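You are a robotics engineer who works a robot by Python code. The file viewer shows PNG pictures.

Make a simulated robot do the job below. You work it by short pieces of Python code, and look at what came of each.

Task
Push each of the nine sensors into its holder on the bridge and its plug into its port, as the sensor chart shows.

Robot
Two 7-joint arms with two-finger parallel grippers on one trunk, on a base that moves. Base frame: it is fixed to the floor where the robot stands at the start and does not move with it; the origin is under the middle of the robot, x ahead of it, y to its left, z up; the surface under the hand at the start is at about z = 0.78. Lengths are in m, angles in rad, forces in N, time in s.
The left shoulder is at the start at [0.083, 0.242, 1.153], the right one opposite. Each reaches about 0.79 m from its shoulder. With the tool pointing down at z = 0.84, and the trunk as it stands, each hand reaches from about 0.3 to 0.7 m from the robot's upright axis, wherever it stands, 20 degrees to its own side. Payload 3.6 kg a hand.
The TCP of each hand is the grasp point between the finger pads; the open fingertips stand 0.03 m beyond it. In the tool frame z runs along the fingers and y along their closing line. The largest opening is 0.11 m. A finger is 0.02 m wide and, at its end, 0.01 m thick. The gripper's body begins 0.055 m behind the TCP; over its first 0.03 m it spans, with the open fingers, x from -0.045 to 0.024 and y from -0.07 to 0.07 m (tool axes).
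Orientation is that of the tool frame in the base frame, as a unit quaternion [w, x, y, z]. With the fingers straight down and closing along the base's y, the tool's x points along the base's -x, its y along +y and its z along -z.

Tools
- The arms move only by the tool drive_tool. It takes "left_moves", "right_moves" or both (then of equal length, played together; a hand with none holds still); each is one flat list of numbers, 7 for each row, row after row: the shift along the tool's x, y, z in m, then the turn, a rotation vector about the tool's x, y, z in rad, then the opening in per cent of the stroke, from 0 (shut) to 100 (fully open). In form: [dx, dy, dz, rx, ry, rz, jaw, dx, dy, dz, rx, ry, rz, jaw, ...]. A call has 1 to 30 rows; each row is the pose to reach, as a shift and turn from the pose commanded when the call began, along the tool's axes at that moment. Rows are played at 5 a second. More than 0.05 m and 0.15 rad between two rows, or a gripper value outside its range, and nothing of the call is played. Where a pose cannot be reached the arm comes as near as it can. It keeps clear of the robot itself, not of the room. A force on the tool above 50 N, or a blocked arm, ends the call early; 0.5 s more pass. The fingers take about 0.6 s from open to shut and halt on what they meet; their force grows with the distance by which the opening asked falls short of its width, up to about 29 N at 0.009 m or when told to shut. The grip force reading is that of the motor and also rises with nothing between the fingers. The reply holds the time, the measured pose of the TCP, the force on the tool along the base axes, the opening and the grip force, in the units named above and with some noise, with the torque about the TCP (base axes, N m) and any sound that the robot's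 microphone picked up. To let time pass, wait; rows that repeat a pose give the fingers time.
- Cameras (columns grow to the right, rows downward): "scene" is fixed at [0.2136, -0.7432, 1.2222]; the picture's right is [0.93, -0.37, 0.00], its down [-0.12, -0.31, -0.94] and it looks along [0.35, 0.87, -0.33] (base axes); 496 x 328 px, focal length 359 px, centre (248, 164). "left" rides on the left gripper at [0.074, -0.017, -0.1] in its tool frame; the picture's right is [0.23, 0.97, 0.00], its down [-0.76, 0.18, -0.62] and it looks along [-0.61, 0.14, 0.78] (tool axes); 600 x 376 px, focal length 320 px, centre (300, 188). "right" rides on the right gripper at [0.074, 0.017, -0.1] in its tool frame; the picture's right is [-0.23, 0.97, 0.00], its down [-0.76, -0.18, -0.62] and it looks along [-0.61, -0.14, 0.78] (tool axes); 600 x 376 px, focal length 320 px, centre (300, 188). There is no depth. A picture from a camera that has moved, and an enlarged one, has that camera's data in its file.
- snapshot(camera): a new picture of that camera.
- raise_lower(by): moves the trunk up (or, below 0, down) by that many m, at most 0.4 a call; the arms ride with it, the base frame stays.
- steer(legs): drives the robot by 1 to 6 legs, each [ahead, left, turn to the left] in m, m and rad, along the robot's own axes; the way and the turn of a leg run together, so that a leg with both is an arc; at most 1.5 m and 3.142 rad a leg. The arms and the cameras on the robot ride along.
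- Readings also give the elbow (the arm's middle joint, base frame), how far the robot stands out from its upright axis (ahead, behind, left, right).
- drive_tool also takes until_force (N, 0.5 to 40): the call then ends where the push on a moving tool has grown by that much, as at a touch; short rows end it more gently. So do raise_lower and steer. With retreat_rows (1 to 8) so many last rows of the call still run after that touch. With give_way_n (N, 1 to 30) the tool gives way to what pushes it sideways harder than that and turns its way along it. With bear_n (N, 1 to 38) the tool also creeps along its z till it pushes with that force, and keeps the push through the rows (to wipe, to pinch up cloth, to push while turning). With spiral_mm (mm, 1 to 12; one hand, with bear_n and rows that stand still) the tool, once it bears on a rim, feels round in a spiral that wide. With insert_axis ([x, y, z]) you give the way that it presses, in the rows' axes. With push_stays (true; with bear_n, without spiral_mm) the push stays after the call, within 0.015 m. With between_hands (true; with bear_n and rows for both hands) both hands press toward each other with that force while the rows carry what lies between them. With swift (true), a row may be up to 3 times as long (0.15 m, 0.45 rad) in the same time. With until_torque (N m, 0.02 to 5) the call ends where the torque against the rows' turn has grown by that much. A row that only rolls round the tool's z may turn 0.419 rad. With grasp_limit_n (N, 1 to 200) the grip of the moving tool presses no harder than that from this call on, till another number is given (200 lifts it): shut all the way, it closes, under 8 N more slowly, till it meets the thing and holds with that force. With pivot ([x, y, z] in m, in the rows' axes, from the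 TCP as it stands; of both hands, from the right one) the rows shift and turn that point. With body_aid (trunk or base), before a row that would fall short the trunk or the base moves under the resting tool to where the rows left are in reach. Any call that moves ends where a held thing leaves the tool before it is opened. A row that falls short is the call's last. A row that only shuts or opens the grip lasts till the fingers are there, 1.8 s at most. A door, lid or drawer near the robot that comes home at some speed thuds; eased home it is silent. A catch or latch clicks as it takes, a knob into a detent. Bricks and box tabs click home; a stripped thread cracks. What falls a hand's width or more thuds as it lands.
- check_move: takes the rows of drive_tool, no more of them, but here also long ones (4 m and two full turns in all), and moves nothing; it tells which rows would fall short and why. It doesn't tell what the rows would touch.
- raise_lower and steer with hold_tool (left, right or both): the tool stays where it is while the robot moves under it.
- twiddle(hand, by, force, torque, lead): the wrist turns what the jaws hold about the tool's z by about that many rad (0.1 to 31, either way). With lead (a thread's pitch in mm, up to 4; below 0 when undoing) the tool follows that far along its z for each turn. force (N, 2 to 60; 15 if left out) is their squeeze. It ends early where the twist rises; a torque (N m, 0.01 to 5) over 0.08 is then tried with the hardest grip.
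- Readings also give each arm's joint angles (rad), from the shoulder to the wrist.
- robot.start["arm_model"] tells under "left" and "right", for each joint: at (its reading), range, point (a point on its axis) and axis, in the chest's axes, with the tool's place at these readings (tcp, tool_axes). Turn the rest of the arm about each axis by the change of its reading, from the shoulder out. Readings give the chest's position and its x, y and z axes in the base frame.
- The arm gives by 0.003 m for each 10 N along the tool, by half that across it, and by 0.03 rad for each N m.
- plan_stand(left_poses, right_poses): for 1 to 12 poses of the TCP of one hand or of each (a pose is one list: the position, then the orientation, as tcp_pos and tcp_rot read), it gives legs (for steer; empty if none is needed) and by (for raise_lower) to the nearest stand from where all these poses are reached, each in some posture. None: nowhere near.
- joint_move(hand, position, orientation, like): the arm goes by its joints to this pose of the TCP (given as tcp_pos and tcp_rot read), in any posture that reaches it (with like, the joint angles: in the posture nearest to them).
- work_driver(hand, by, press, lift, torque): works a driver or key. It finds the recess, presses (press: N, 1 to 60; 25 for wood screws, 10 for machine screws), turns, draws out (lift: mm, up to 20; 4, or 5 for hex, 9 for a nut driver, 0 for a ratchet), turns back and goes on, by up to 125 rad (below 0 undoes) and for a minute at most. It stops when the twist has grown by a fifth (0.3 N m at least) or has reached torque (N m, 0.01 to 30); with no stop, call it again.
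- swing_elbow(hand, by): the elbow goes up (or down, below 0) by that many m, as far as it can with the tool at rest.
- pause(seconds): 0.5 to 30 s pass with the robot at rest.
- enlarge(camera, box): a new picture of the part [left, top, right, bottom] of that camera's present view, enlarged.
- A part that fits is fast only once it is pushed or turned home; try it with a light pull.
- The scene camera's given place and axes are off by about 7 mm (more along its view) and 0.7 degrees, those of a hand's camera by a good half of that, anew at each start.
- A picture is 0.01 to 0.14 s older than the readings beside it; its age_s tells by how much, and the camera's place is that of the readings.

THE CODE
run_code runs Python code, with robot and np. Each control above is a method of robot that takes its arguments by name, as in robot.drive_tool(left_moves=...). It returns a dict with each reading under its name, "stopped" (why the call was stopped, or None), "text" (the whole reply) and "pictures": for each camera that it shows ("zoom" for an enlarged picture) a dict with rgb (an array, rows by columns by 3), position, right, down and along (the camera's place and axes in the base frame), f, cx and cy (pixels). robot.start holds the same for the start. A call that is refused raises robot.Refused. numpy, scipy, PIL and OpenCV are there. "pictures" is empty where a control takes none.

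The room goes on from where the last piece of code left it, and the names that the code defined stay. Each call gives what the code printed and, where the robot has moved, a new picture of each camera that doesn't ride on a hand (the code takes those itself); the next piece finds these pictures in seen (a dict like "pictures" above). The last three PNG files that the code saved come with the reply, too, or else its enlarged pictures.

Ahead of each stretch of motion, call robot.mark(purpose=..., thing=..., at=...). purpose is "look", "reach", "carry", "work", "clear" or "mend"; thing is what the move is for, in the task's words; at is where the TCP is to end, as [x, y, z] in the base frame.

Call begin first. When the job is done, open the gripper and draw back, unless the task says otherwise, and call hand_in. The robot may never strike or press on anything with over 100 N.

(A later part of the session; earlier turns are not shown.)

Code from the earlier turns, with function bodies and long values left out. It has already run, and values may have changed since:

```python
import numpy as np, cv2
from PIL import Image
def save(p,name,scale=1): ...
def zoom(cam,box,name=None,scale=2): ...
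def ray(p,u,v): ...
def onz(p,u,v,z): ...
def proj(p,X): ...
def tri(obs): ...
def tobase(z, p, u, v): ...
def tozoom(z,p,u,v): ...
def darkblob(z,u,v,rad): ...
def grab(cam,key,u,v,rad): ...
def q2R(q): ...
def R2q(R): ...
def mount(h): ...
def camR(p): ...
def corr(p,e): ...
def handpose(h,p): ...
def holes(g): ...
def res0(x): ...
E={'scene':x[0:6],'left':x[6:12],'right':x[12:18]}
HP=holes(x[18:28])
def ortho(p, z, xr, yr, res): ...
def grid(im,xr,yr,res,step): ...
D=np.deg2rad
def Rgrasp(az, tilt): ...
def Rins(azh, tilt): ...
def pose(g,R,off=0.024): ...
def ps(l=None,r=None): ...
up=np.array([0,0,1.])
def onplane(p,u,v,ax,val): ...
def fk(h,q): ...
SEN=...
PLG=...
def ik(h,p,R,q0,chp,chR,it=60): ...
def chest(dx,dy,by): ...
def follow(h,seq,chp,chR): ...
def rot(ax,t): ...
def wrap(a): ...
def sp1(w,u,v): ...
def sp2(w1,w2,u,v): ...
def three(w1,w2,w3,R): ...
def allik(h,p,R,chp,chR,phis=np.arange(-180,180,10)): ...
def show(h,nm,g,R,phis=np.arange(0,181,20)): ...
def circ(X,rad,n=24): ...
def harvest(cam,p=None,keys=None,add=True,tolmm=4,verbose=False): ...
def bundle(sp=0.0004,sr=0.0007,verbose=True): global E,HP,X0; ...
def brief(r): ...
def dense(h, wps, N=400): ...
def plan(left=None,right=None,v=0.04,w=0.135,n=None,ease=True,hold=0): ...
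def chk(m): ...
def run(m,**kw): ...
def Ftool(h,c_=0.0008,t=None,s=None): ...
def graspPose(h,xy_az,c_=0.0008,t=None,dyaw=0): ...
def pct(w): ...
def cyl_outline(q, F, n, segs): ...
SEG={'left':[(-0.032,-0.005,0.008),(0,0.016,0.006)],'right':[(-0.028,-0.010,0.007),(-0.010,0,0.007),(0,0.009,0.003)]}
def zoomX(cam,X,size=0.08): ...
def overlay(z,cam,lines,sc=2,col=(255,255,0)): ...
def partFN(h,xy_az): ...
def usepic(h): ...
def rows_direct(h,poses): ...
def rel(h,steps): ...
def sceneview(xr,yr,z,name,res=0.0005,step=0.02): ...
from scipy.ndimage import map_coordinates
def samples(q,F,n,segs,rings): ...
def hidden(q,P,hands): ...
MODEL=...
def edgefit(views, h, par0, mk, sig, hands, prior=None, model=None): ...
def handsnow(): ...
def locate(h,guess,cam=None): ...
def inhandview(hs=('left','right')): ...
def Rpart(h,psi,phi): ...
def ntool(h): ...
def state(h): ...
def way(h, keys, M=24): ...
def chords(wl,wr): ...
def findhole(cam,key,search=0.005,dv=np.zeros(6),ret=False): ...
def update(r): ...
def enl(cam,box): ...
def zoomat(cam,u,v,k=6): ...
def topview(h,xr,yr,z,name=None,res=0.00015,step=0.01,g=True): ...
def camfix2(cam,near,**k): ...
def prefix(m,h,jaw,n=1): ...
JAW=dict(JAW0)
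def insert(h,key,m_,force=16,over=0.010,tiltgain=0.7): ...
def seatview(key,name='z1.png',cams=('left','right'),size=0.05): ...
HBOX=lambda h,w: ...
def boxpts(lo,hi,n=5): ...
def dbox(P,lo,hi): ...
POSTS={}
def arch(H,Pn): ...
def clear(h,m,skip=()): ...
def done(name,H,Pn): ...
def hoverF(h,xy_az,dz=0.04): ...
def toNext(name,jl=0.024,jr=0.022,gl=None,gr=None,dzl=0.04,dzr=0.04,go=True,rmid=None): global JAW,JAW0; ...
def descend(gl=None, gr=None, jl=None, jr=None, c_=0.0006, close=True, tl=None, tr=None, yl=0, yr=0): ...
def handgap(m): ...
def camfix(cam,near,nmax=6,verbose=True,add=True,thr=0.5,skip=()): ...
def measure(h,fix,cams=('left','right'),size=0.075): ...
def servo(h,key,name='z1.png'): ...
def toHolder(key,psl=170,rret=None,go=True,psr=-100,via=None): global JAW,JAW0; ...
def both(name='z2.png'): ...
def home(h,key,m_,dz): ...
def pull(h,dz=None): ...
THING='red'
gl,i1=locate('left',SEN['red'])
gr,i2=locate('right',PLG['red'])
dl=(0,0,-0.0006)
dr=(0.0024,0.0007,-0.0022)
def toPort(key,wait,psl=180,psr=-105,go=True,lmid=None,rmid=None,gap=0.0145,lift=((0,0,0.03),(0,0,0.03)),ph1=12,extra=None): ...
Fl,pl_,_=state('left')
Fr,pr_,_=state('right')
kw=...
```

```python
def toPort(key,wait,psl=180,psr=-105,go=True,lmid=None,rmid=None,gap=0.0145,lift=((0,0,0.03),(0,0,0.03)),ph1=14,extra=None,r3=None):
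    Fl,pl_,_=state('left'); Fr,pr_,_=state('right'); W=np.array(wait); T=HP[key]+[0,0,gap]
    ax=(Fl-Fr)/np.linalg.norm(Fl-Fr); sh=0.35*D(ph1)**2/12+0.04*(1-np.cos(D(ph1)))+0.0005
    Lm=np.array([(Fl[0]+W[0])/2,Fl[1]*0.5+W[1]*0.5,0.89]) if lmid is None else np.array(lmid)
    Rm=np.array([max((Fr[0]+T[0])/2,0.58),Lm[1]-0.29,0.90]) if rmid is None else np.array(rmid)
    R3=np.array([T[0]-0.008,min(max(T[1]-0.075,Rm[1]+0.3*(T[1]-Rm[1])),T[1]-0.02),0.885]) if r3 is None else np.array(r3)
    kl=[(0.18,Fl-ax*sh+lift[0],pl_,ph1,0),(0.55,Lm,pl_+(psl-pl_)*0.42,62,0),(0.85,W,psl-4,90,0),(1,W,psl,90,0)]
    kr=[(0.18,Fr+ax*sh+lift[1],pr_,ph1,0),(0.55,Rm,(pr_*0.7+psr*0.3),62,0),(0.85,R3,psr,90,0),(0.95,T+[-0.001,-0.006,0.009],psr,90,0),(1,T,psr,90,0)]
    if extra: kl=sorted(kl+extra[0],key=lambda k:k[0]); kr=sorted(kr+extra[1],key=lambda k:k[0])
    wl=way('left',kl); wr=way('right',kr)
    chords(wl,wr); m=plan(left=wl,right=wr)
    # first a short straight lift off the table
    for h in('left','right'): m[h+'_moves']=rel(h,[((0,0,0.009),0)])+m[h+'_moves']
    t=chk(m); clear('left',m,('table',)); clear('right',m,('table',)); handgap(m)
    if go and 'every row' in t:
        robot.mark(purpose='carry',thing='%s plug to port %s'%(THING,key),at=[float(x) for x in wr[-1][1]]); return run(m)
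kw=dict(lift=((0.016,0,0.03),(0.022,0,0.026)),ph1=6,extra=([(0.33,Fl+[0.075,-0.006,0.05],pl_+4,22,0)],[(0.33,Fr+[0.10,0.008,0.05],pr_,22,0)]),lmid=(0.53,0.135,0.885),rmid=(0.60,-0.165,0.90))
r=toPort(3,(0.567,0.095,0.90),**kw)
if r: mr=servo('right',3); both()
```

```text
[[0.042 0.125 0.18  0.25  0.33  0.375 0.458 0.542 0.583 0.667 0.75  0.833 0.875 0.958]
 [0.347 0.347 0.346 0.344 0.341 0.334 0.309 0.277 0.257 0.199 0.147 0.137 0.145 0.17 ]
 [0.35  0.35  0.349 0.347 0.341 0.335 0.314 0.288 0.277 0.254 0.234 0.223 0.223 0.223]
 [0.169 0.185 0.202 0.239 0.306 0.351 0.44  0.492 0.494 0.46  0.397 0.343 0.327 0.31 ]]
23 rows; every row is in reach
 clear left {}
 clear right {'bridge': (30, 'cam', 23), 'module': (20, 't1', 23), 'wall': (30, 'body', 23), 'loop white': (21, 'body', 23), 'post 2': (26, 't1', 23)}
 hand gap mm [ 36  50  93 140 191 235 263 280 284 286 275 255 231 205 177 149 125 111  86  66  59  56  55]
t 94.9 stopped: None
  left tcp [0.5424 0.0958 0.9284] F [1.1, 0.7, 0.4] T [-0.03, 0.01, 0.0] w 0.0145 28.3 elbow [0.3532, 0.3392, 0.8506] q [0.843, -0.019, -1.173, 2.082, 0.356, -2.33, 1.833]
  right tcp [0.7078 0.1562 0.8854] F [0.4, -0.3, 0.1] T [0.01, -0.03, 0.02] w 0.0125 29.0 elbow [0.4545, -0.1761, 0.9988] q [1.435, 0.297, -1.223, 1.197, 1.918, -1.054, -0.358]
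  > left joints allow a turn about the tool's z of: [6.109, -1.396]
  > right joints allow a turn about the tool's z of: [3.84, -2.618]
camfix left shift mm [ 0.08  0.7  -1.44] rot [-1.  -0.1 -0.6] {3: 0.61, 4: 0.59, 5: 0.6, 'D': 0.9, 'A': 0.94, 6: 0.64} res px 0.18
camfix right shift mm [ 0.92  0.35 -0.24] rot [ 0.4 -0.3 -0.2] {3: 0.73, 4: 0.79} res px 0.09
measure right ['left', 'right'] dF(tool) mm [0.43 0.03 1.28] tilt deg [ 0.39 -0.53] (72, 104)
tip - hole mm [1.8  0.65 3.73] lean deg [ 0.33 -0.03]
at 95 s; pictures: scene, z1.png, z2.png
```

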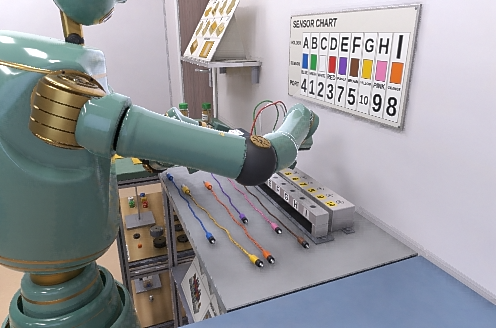

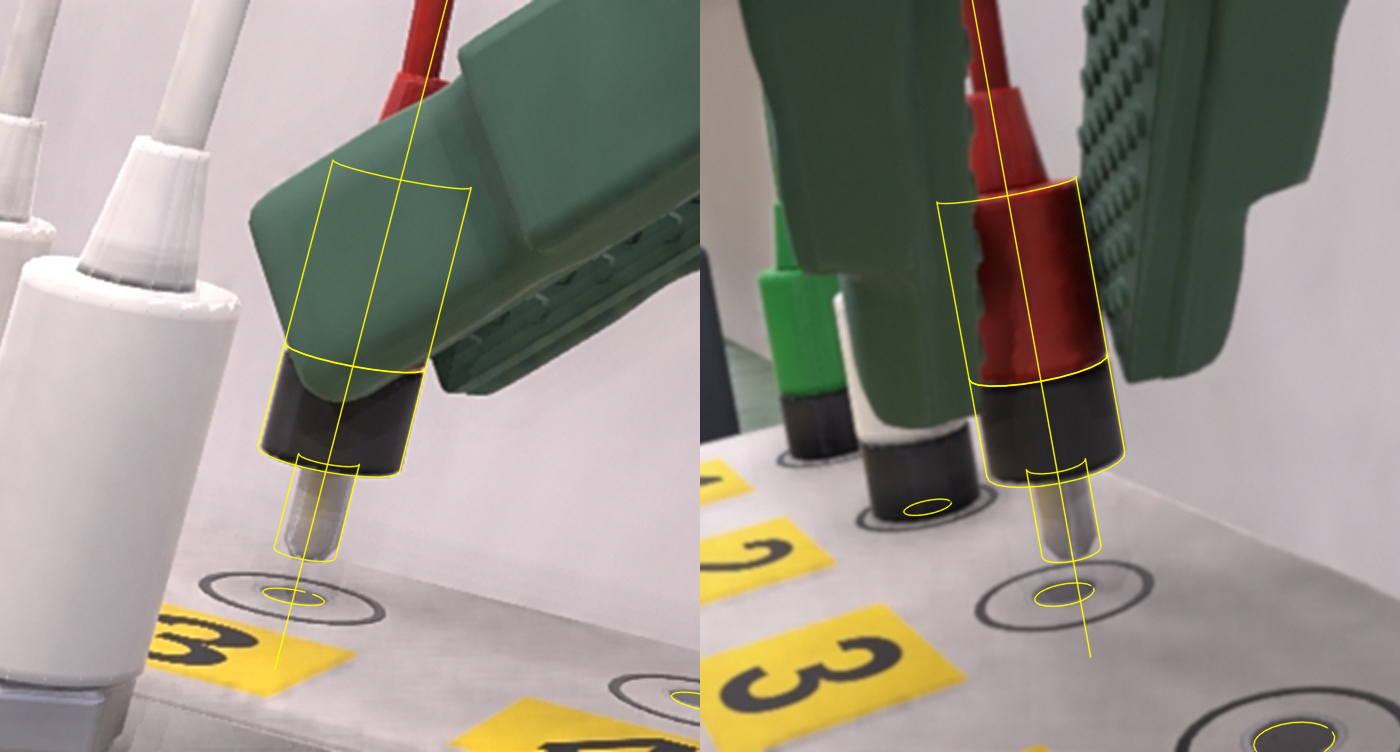

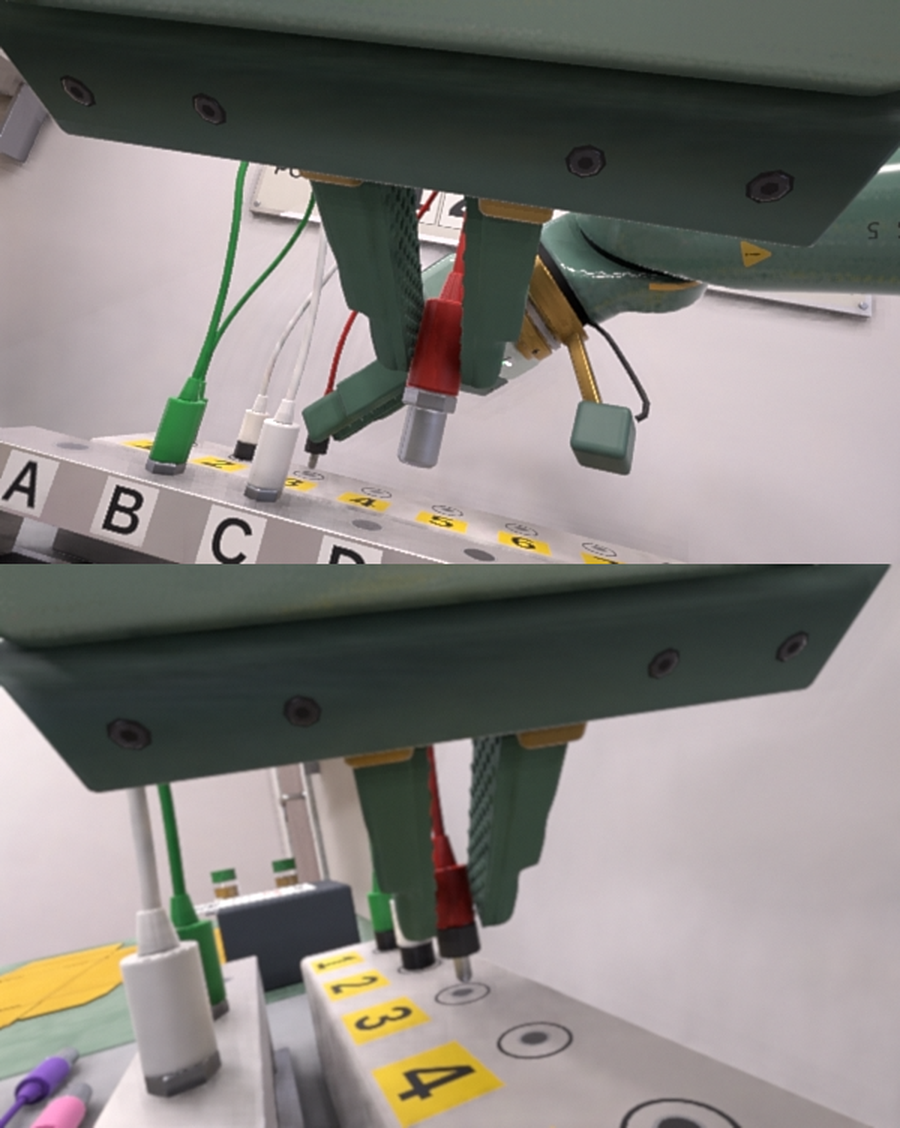

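```python
r=home('right',3,mr,None)
```

```text
t 97.5 stopped: stopped in row 11 (right hand): the force on the tool changed by as much as was asked; the commanded pose now lies on the row's line, as far along as the tool got
  left tcp [0.5426 0.0958 0.9281] F [-0.6, 0.9, -0.7] T [0.0, -0.03, 0.01] w 0.0145 28.8 elbow [0.3536, 0.3411, 0.8529] q [0.845, -0.016, -1.175, 2.079, 0.354, -2.325, 1.834]
  right tcp [0.7063 0.1547 0.8716] F [-0.1, -0.5, 1.9] T [0.03, 0.02, 0.01] w 0.0125 29.1 elbow [0.4517, -0.1796, 0.9936] q [1.41, 0.304, -1.237, 1.194, 1.92, -1.009, -0.398]
  > right joints allow a turn about the tool's z of: [3.84, -2.618]
  > heard: snap
  > stopped in row 11 (right hand): the force on the tool changed by as much as was asked; the commanded pose now lies on the row's line, as far along as the tool got
went 13.8 of 12.7 mm
t 98.8 stopped: stopped in row 4 (right hand): the force on the tool changed by as much as was asked; the commanded pose now lies on the row's line, as far along as the tool got
  left tcp [0.5436 0.0961 0.9276] F [0.1, 0.4, 0.1] T [0.02, -0.01, 0.02] w 0.0145 28.6 elbow [0.3536, 0.3411, 0.8529] q [0.845, -0.014, -1.175, 2.079, 0.354, -2.323, 1.834]
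  right tcp [0.7065 0.1558 0.8715] F [2.0, 2.6, 0.2] T [0.05, -0.08, -0.03] w 0.0125 29.2 elbow [0.4538, -0.1828, 0.9898] q [1.414, 0.304, -1.241, 1.199, 1.915, -1.012, -0.386]
  > right joints allow a turn about the tool's z of: [3.84, -2.618]
  > stopped in row 4 (right hand): the force on the tool changed by as much as was asked; the commanded pose now lies on the row's line, as far along as the tool got
pull: rose -0.2 mm held
at 99 s; pictures: scene, z1.png, z2.png
```

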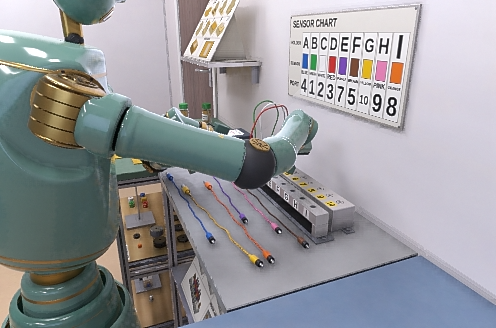

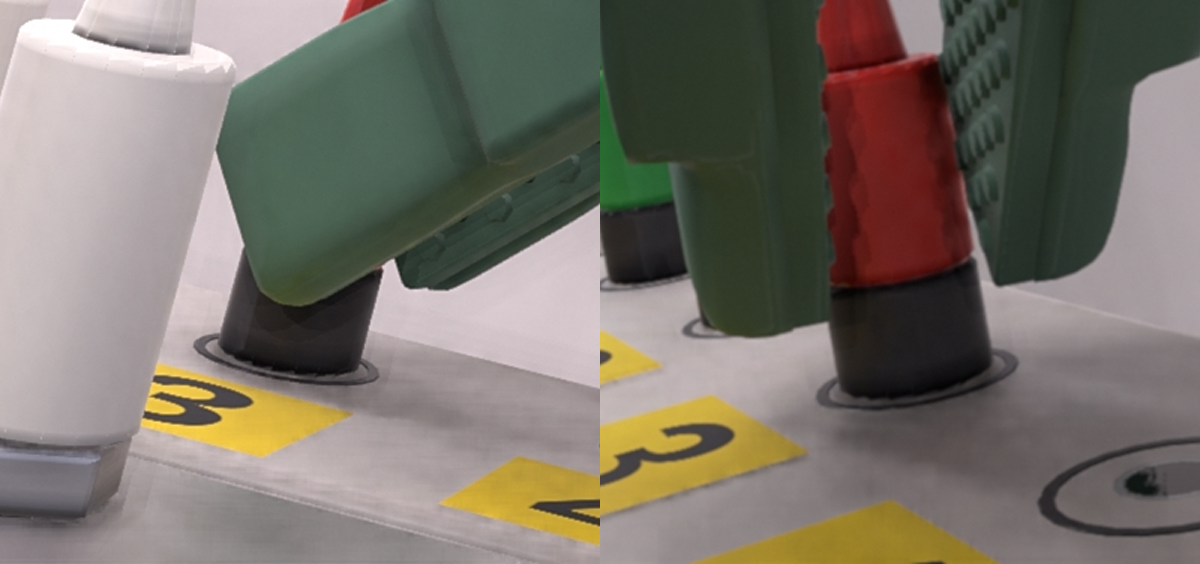

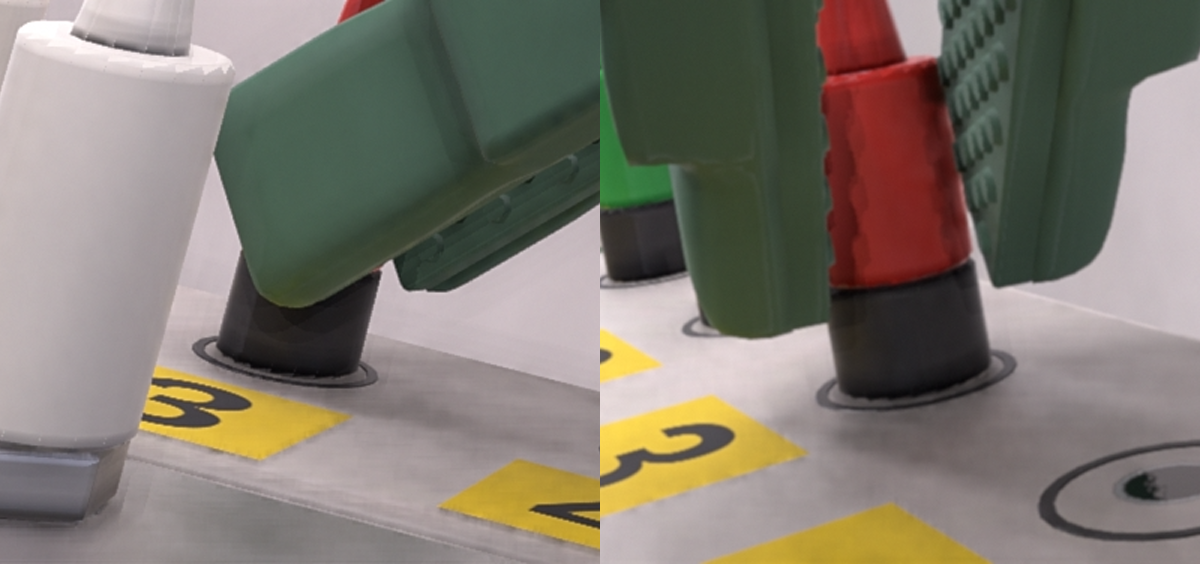

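```python
def post(k): POSTS[k]=HP[k]+np.outer(np.linspace(0,0.035,8),up)
post(3); r=toHolder('D',psl=166)
if r: ml=servo('left','D'); both()
```

```text
10 rows; every row is in reach
 clear left {'bridge': (29, 't1', 10), 'loop white': (24, 'f1', 10), 'post C': (21, 't1', 9)}
 clear right {'bridge': (16, 'cam', 1), 'module': (6, 't2', 1), 'wall': (30, 'body', 1), 'loop white': (22, 'body', 1), 'post 2': (26, 't1', 1), 'post C': (36, 'f1', 1), 'post 3': (3, 't2', 1)}
 hand gap mm [ 54  54  51  52  57  74  81  88 103 109]
t 102.0 stopped: None
  left tcp [0.6113 0.1279 0.8937] F [-0.5, -0.5, -0.9] T [-0.01, 0.01, 0.04] w 0.0145 28.9 elbow [0.3985, 0.4466, 0.9034] q [1.063, 0.328, -1.253, 2.03, 0.407, -1.698, 1.66]
  right tcp [ 0.6636 -0.0362  0.9307] F [-0.4, 0.6, -1.3] T [0.06, -0.02, 0.01] w 0.0199 0.0 elbow [0.3892, -0.3186, 1.023] q [1.407, 0.81, -1.112, 1.497, 2.307, -1.309, -0.531]
  > left joints allow a turn about the tool's z of: [5.934, -2.269]
  > right joints allow a turn about the tool's z of: [4.014, -2.793]
camfix left shift mm [ 0.77  0.   -1.28] rot [-1.8  0.1  1.8] {'D': 0.94, 'E': 0.96, 4: 0.54, 5: 0.51, 'F': 0.95, 6: 0.47, 7: 0.47, 8: 0.42} res px 0.16
camfix right shift mm [ 1.04  0.19 -0.2 ] rot [-0.1  0.6 -1.5] {'D': 0.9, 'E': 0.95, 4: 0.74, 5: 0.78, 'F': 0.97, 6: 0.83} res px 0.13
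measure left ['left', 'right'] dF(tool) mm [0.08 0.15 0.63] tilt deg [-0.87  0.49] (111, 135)
tip - hole mm [0.19 0.86 4.67] lean deg [-0.51  0.85]
at 102 s; pictures: scene, z1.png, z2.png
```

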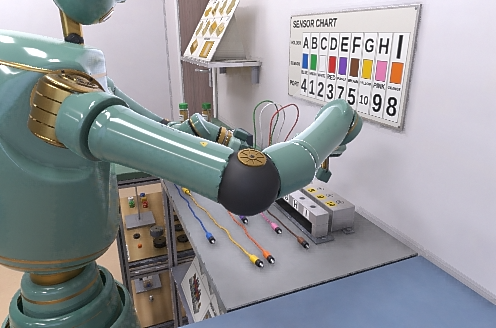

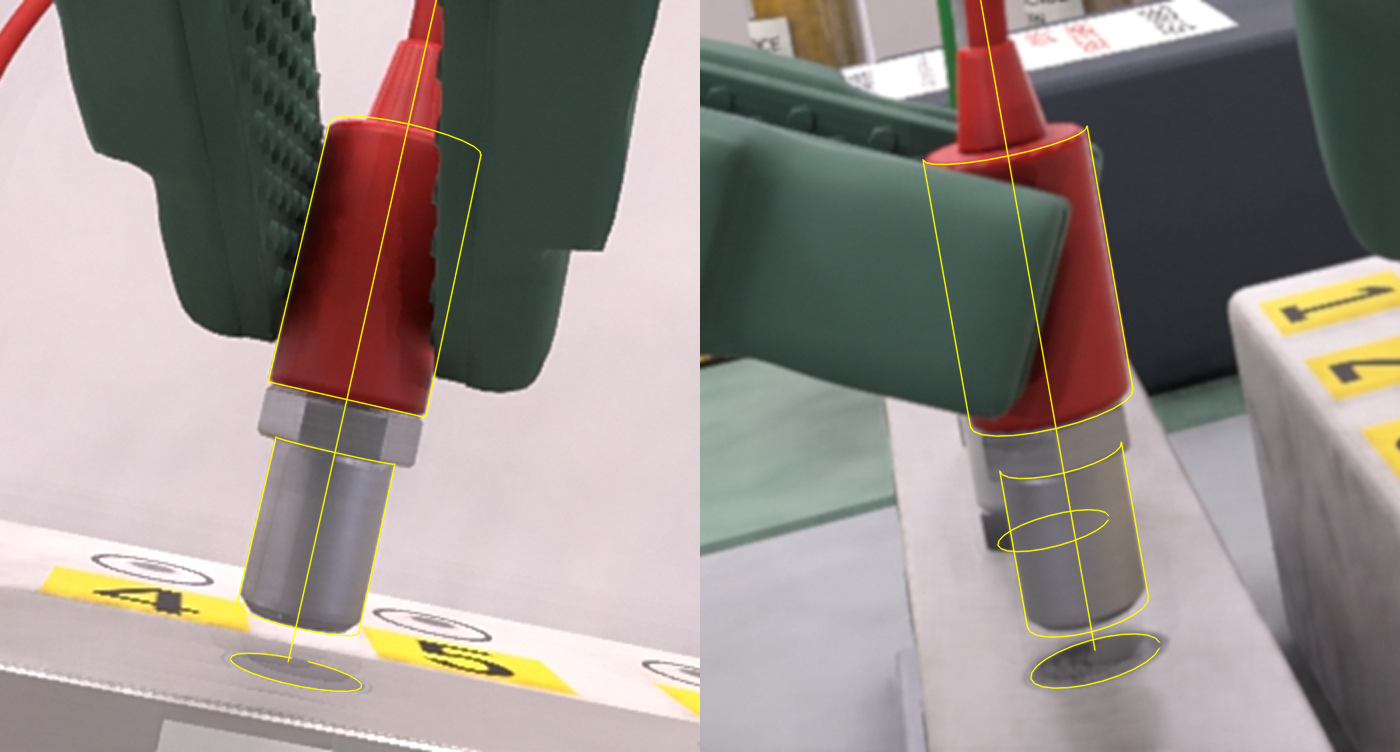

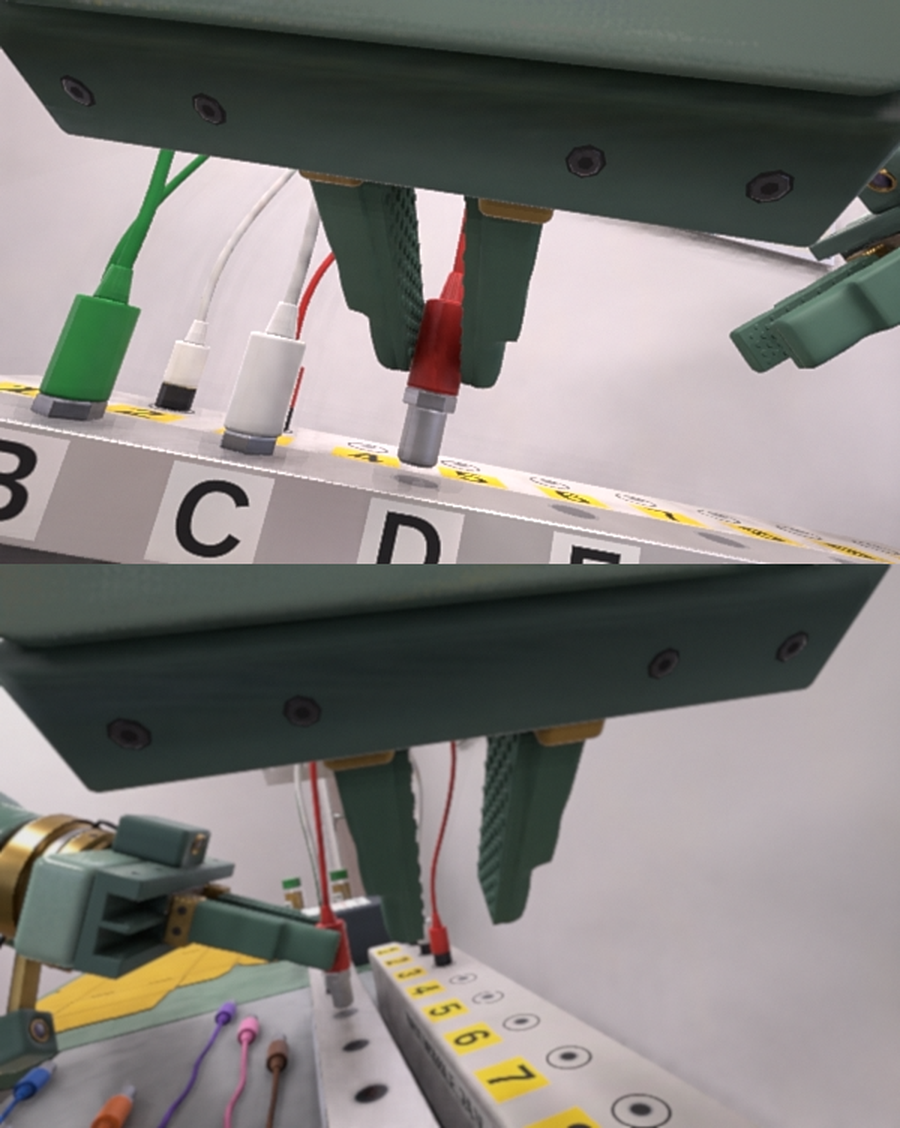

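```python
r=home('left','D',ml,None)
zs=zoom('scene',[225,85,335,185],'z3.png',2.5)
```

```text
t 105.1 stopped: stopped in row 13 (left hand): the force on the tool changed by as much as was asked; the commanded pose now lies on the row's line, as far along as the tool got
  left tcp [0.6116 0.1275 0.8732] F [-1.0, -0.3, 1.1] T [-0.05, 0.01, 0.0] w 0.0145 29.4 elbow [0.3878, 0.4504, 0.8962] q [1.04, 0.344, -1.297, 1.998, 0.316, -1.625, 1.686]
  right tcp [ 0.6633 -0.036   0.9311] F [-1.0, 0.6, -0.4] T [0.04, 0.0, 0.0] w 0.0199 0.1 elbow [0.3892, -0.3186, 1.023] q [1.408, 0.81, -1.112, 1.499, 2.307, -1.311, -0.529]
  > left joints allow a turn about the tool's z of: [5.934, -2.269]
  > heard: snap
  > stopped in row 13 (left hand): the force on the tool changed by as much as was asked; the commanded pose now lies on the row's line, as far along as the tool got
went 20.4 of 20.7 mm
t 106.4 stopped: stopped in row 4 (left hand): the force on the tool changed by as much as was asked; the commanded pose now lies on the row's line, as far along as the tool got
  left tcp [0.6117 0.1271 0.873 ] F [1.8, -0.3, -3.2] T [-0.04, 0.04, -0.02] w 0.0145 28.1 elbow [0.391, 0.4483, 0.8956] q [1.04, 0.34, -1.288, 2.0, 0.333, -1.634, 1.679]
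  right tcp [ 0.664  -0.0362  0.9307] F [-0.3, -0.5, -0.8] T [0.01, 0.01, 0.01] w 0.0199 0.0 elbow [0.3892, -0.3186, 1.023] q [1.408, 0.81, -1.112, 1.499, 2.306, -1.309, -0.529]
  > left joints allow a turn about the tool's z of: [5.934, -2.269]
  > stopped in row 4 (left hand): the force on the tool changed by as much as was asked; the commanded pose now lies on the row's line, as far along as the tool got
pull: rose -0.3 mm held
at 106 s; pictures: scene, z1.png, z2.png, z3.png
```

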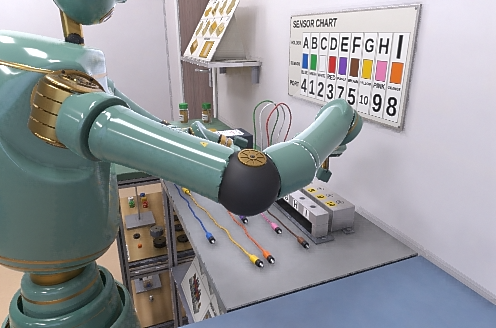

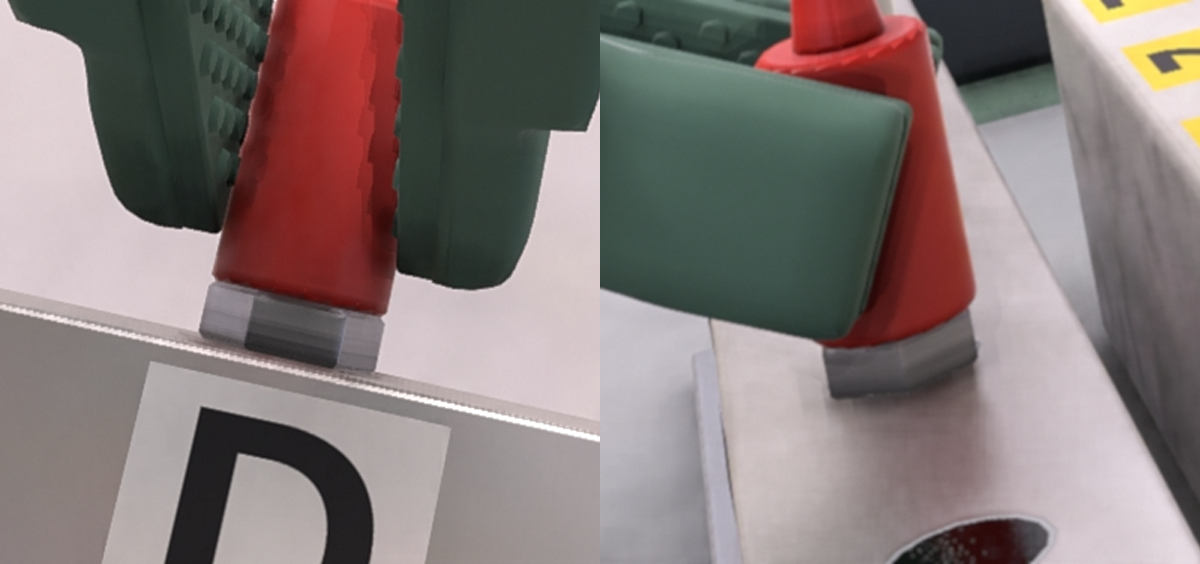

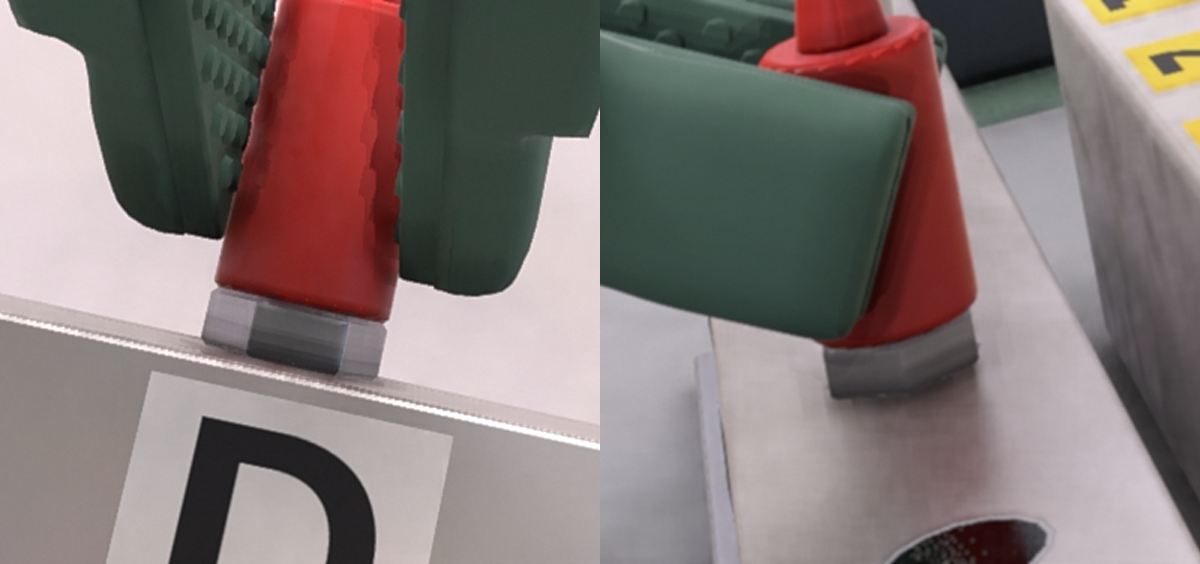

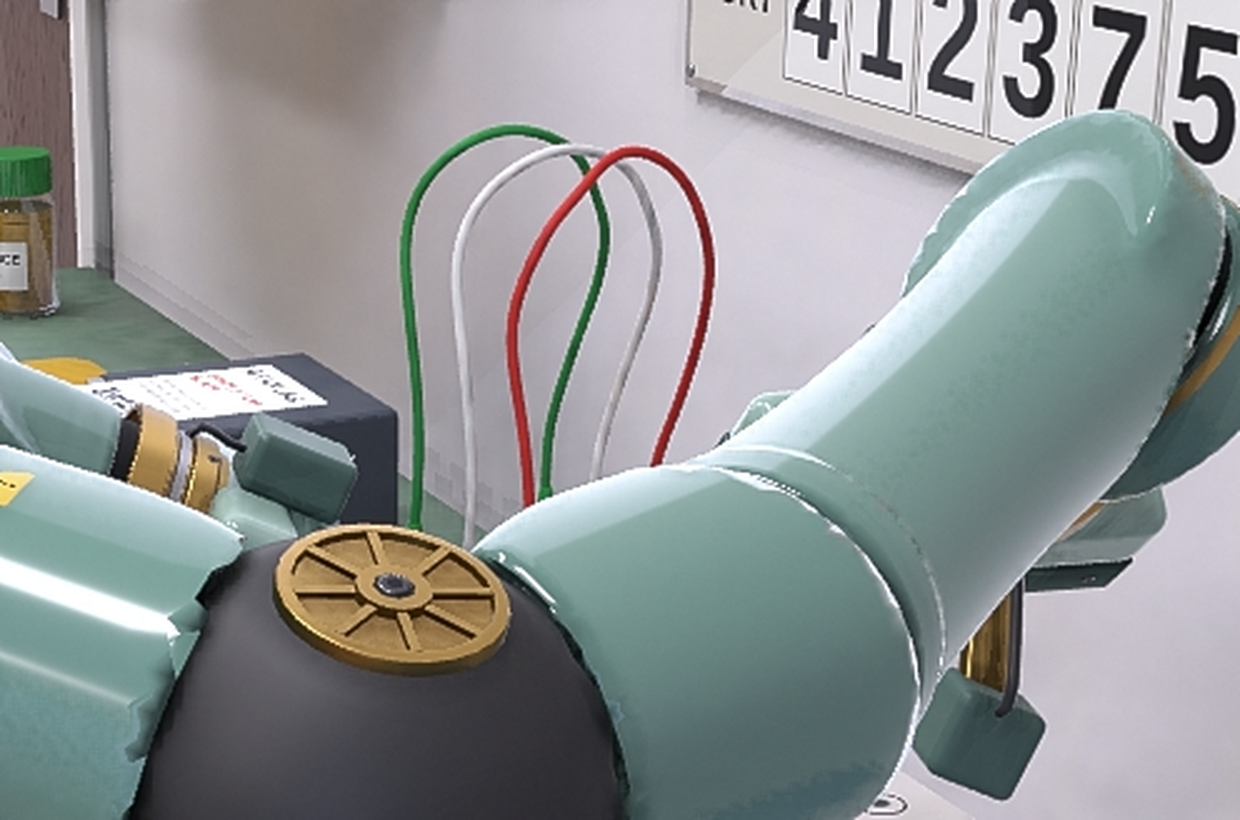

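```python
done('red','D',3); THING='blue'; SEN['blue']=(0.388,0.3265,92); PLG['blue']=(0.4035,-0.0705,-89)
r=toNext('blue')
if r:
    gl,i1=locate('left',SEN['blue']); gr,i2=locate('right',PLG['blue'])
    Image.fromarray(np.hstack([i1,i2])).save('z1.png'); both()
```

```text
20 rows; every row is in reach
 clear left {'bridge': (9, 't1', 1), 'module': (34, 't1', 1), 'loop white': (18, 'f1', 1), 'loop red': (14, 't1', 1), 'post C': (13, 'f1', 1), 'post D': (4, 't1', 1)}
 clear right {}
wrist gap 0.16696090502947833
t 111.1 stopped: None
  left tcp [0.3874 0.3156 0.8509] F [0.8, -0.6, 0.1] T [-0.02, 0.01, 0.03] w 0.024 0.1 elbow [0.4387, 0.517, 1.0599] q [1.693, 0.579, -1.775, 2.398, 2.349, -2.389, 1.227]
  right tcp [ 0.4034 -0.0512  0.8501] F [0.2, -0.7, -1.2] T [-0.01, -0.02, -0.02] w 0.0218 0.0 elbow [0.4716, -0.1724, 1.139] q [1.986, 0.269, -2.124, 2.246, 2.37, -2.143, 1.086]
  > left joints allow a turn about the tool's z of: [4.538, -2.443]
  > right joints allow a turn about the tool's z of: [2.443, -4.538]
locate left [ 0.3871  0.3271 93.901 ] (65, 76)
locate right [  0.4053  -0.0697 -86.7795] (51, 64)
at 111 s; pictures: scene, z1.png, z2.png
```

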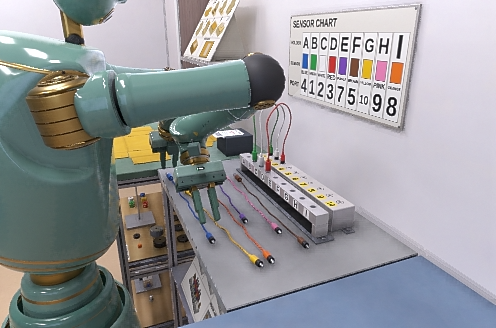

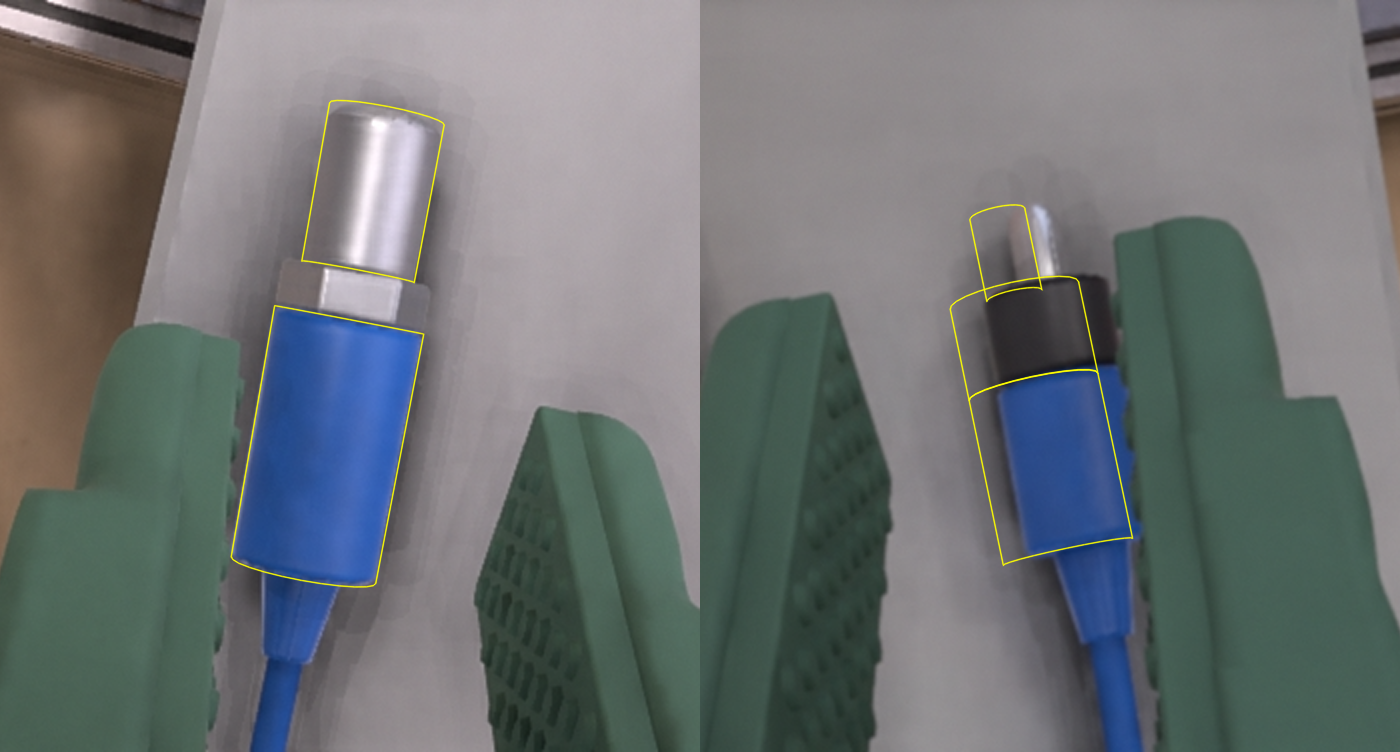

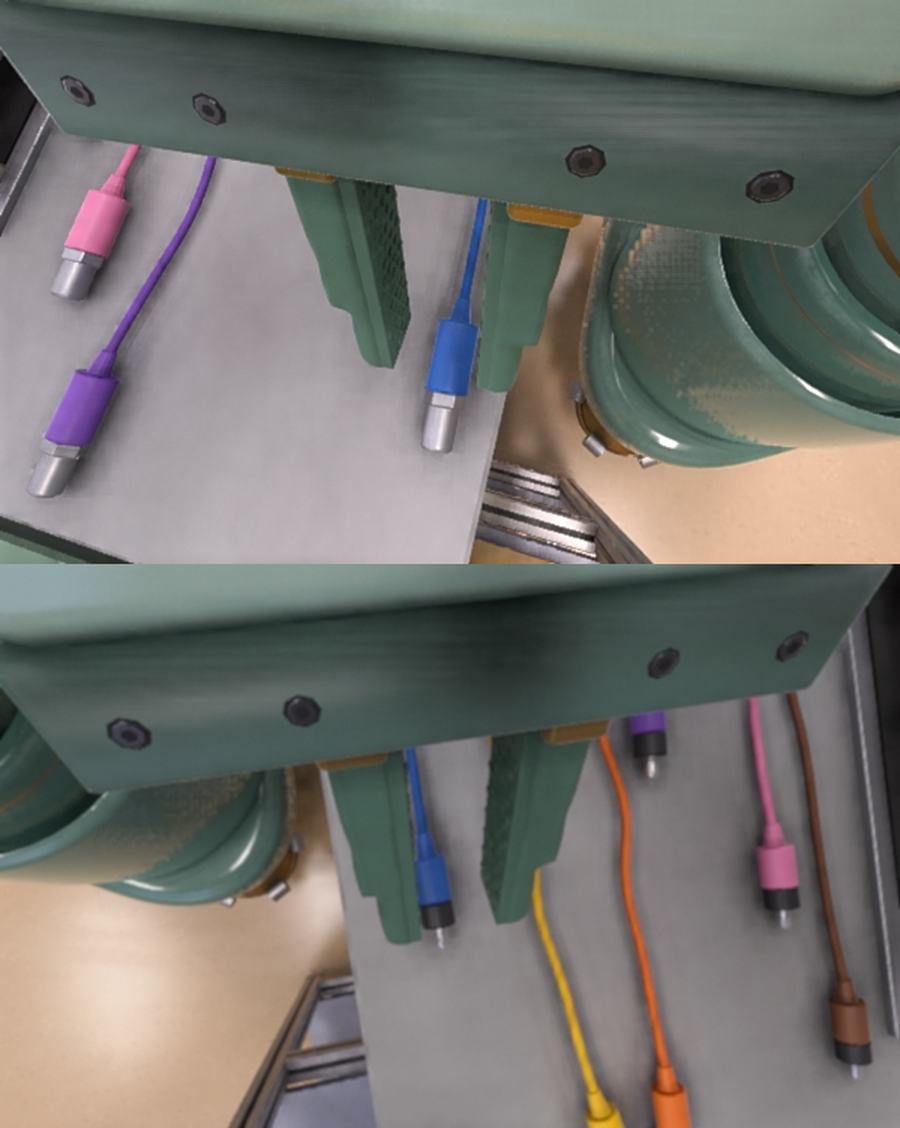

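```python
def strength(z,q,h,F,n,hands):
    g=cv2.GaussianBlur(z['rgb'].astype(np.float32),(0,0),1.0); P,N=samples(q,F,n,**MODEL[h]); uv=proj(q,P); nn=proj(q,P+N*1e-3)-uv; nn/=np.linalg.norm(nn,axis=1)[:,None]
    f_=lambda U:np.stack([map_coordinates(g[...,c_],[U[:,1]-0.5,U[:,0]-0.5],order=1,mode='nearest') for c_ in range(3)],-1)
    return (np.minimum(np.linalg.norm(f_(uv+2*nn)-f_(uv-2*nn),axis=1),70)*~hidden(q,P,hands)).sum()
def locate(h,guess,cam=None):
    cam=cam or h; F,n=partFN(h,guess); z=zoomX(cam,F-n*0.01); q=corr(z,E[cam]); best=None; hs=handsnow()
    for dx,dy in((0,0),(0.002,0),(-0.002,0),(0,0.002),(0,-0.002),(0.004,0),(-0.004,0)):
        mk=lambda p_:partFN(h,(p_[0],p_[1],p_[2]*1000))
        par,sc=edgefit([(z,q)],h,[guess[0]+dx,guess[1]+dy,guess[2]/1000],mk,(1.0,0.6,0.3,0.2),hs); s_=strength(z,q,h,*mk(par),hs)
        if best is None or s_>best[2]: best=(par,sc,s_)
    par,sc,_=best; out=(par[0],par[1],par[2]*1000); F,n=partFN(h,out)
    print('locate',h,np.round(out,4),sc)
    return out,overlay(z,cam,cyl_outline(q,F,n,SEG[h]))[:,250:950]
gr,i2=locate('right',PLG['blue']); Image.fromarray(i2).save('z1.png')
```

```text
locate right [  0.4024  -0.0696 -88.4638] (49, 57)
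at 111 s; pictures: z1.png
```

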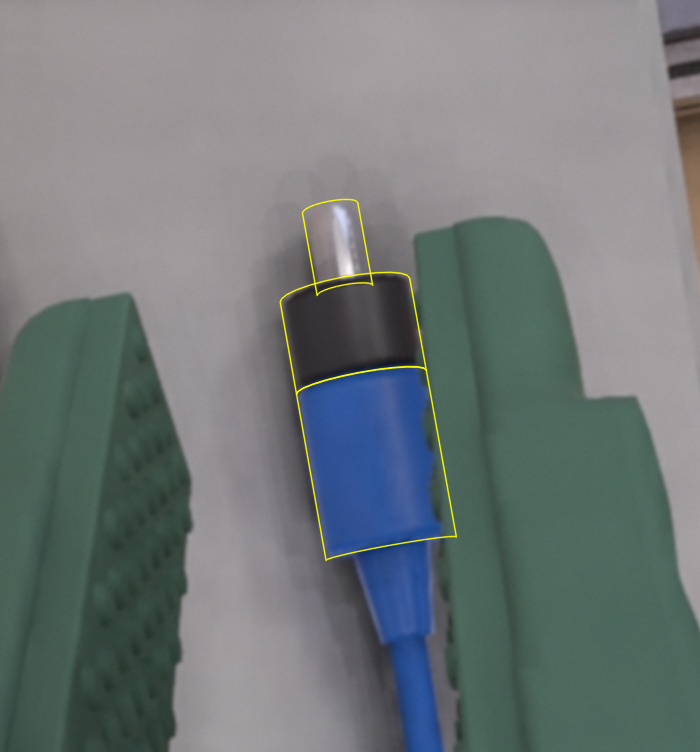

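```python
robot.mark(purpose='reach',thing='blue sensor and its plug',at=[float(x) for x in graspPose('left',gl)[0]])
ok=descend(gl=gl,gr=gr,c_=0.0008); inhandview()
def carry(kl,kr,key,go=True):
    wl=way('left',kl); wr=way('right',kr); chords(wl,wr); m=plan(left=wl,right=wr)
    for h in('left','right'): m[h+'_moves']=rel(h,[((0,0,0.009),0)])+m[h+'_moves']
    t=chk(m); clear('left',m,('table',)); clear('right',m,('table',)); handgap(m)
    sh=np.array([0.165,0.371,1.105])+SHIFT; print(' left wrist-shoulder min',min(np.linalg.norm(w_[1]-w_[2][:,2]*0.19-sh) for w_ in wl))
    if go and 'every row' in t:
        robot.mark(purpose='carry',thing='%s plug to port %s'%(THING,key),at=[float(x) for x in wr[-1][1]]); return run(m)
SHIFT=np.zeros(3)
Fl,pl_,_=state('left'); Fr,pr_,_=state('right'); T=HP[4]+[0,0,0.0145]
kl=[(0.15,Fl+[0.02,-0.003,0.03],pl_,12,0),(0.45,[0.51,0.325,0.895],108,55,0),(0.7,[0.585,0.295,0.952],140,90,0),(0.88,[0.598,0.275,0.912],152,90,0),(1,[0.60,0.27,0.90],155,90,0)]
kr=[(0.15,Fr+[0.02,0.003,0.03],pr_,12,0),(0.45,[0.55,0.005,0.92],-90,55,0),(0.7,[0.69,0.07,0.955],-100,90,0),(0.88,T+[-0.004,-0.028,0.032],-103,90,0),(0.96,T+[-0.001,-0.005,0.008],-103,90,0),(1,T,-103,90,0)]
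if ok: carry(kl,kr,4,go=False)
```

```text
t 112.4 stopped: None
  left tcp [0.3871 0.3152 0.813 ] F [-0.6, 0.2, -0.5] T [-0.02, -0.06, 0.02] w 0.024 0.1 elbow [0.4342, 0.5175, 1.0282] q [1.576, 0.576, -1.812, 2.344, 2.206, -2.384, 1.216]
  right tcp [ 0.4011 -0.0511  0.81  ] F [-0.8, 0.5, 0.0] T [-0.04, 0.0, 0.03] w 0.0218 0.0 elbow [0.4771, -0.1687, 1.0985] q [1.859, 0.257, -2.161, 2.187, 2.257, -2.143, 1.103]
  > left joints allow a turn about the tool's z of: [4.538, -2.094]
  > right joints allow a turn about the tool's z of: [2.269, -4.538]
t 113.6 stopped: None
  left tcp [0.3872 0.3147 0.8125] F [1.2, -0.3, 0.1] T [0.0, 0.02, -0.01] w 0.0147 28.7 elbow [0.4342, 0.5175, 1.0282] q [1.574, 0.574, -1.812, 2.342, 2.206, -2.384, 1.215]
  right tcp [ 0.4012 -0.0507  0.8103] F [0.0, -0.2, 1.2] T [-0.04, -0.01, 0.02] w 0.0127 29.0 elbow [0.474, -0.1667, 1.1061] q [1.861, 0.255, -2.159, 2.185, 2.26, -2.143, 1.103]
  > left joints allow a turn about the tool's z of: [4.538, -2.094]
  > right joints allow a turn about the tool's z of: [2.269, -4.538]
[[0.042 0.125 0.167 0.25  0.333 0.417 0.458 0.542 0.625 0.7   0.75  0.833 0.88  0.958]
 [0.348 0.345 0.343 0.329 0.306 0.284 0.277 0.268 0.262 0.248 0.234 0.213 0.202 0.185]
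 [0.35  0.348 0.347 0.339 0.326 0.307 0.296 0.267 0.236 0.223 0.223 0.223 0.223 0.223]
 [0.182 0.224 0.251 0.311 0.378 0.445 0.475 0.543 0.58  0.566 0.543 0.506 0.489 0.463]]
20 rows; every row is in reach
 clear left {}
 clear right {'bridge': (30, 'cam', 20), 'module': (20, 't1', 20), 'wall': (28, 'body', 20), 'loop red': (19, 'body', 20), 'post 3': (26, 't1', 20)}
 hand gap mm [ 34  56 102 149 195 237 261 268 275 270 261 253 246 239 229 207 185 168 153 151]
 left wrist-shoulder min 0.2709887618650321
at 114 s; pictures: scene, z1.png
```

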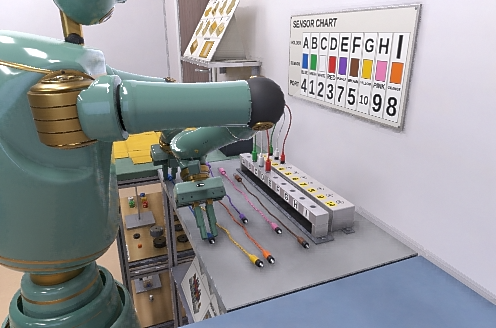

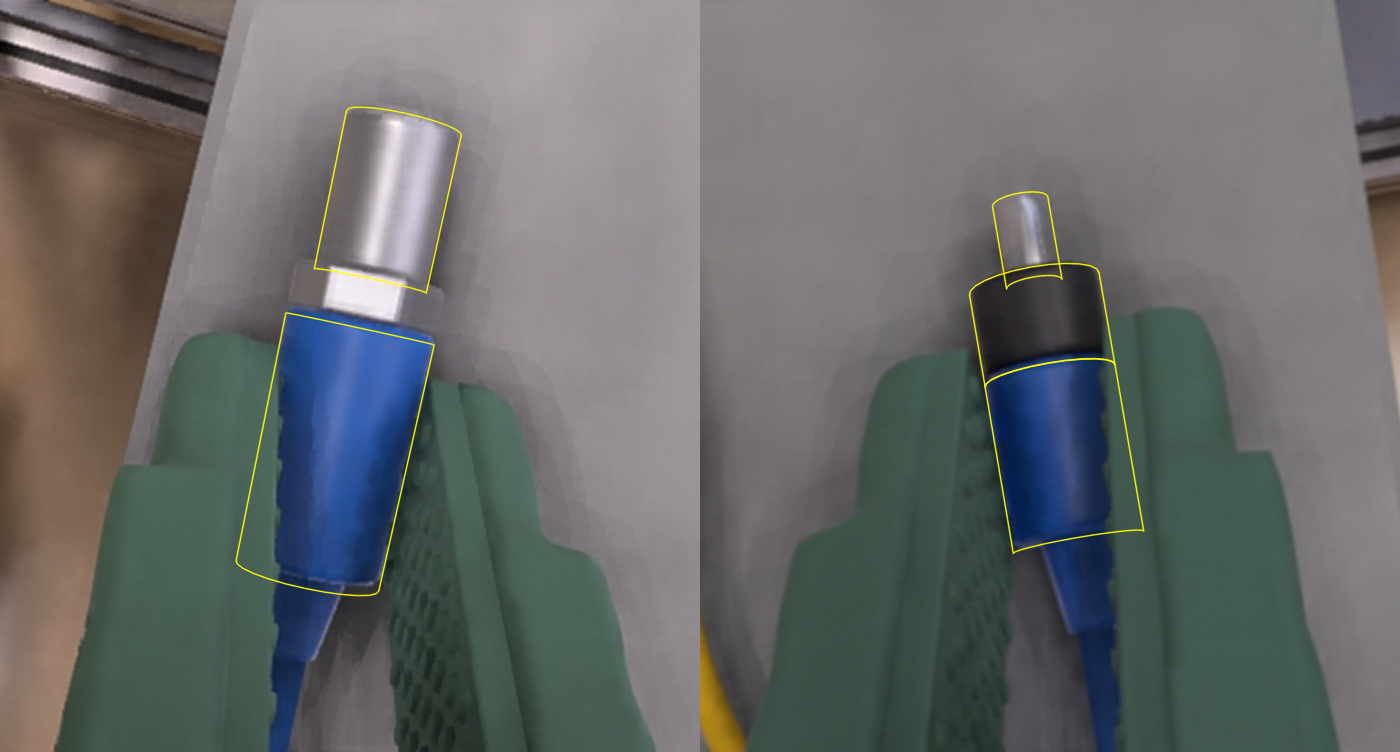

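```python
r=carry(kl,kr,4)
if r: mr=servo('right',4); both(); zoom('scene',[225,85,335,185],'z3.png',2);
```

```text
[[0.042 0.125 0.167 0.25  0.333 0.417 0.458 0.542 0.625 0.7   0.75  0.833 0.88  0.958]
 [0.348 0.345 0.343 0.329 0.306 0.284 0.277 0.268 0.262 0.248 0.234 0.213 0.202 0.185]
 [0.35  0.348 0.347 0.339 0.326 0.307 0.296 0.267 0.236 0.223 0.223 0.223 0.223 0.223]
 [0.182 0.224 0.251 0.311 0.378 0.445 0.475 0.543 0.58  0.566 0.543 0.506 0.489 0.463]]
20 rows; every row is in reach
 clear left {}
 clear right {'bridge': (30, 'cam', 20), 'module': (20, 't1', 20), 'wall': (28, 'body', 20), 'loop red': (19, 'body', 20), 'post 3': (26, 't1', 20)}
 hand gap mm [ 34  56 102 149 195 237 261 268 275 270 261 253 246 239 229 207 185 168 153 151]
 left wrist-shoulder min 0.2709887618650321
t 118.0 stopped: None
  left tcp [0.5782 0.281  0.9314] F [0.2, 0.5, -0.3] T [0.0, 0.01, -0.02] w 0.0146 29.0 elbow [0.2828, 0.584, 0.8984] q [0.651, 0.792, -0.63, 2.405, 0.686, -1.295, 1.047]
  right tcp [0.7077 0.1148 0.8828] F [0.3, 0.6, -0.6] T [-0.04, -0.01, 0.01] w 0.0127 29.5 elbow [0.4435, -0.1967, 0.9834] q [1.356, 0.358, -1.079, 1.22, 1.953, -1.196, -0.426]
  > left joints allow a turn about the tool's z of: [5.411, -2.793]
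  > right joints allow a turn about the tool's z of: [4.014, -2.618]
camfix left shift mm [ 0.7   1.58 -1.11] rot [0.4 0.9 0.6] {4: 0.57} res px 0.05
camfix right shift mm [0.82 0.59 0.71] rot [-0.1 -0.3 -0.1] {4: 0.63, 5: 0.72} res px 0.05
measure right ['left', 'right'] dF(tool) mm [0.04 0.12 1.02] tilt deg [-1.27 -0.18] (98, 149)
tip - hole mm [0.59 1.66 2.72] lean deg [-0.39 -1.3 ]
at 118 s; pictures: scene, z1.png, z2.png, z3.png
```

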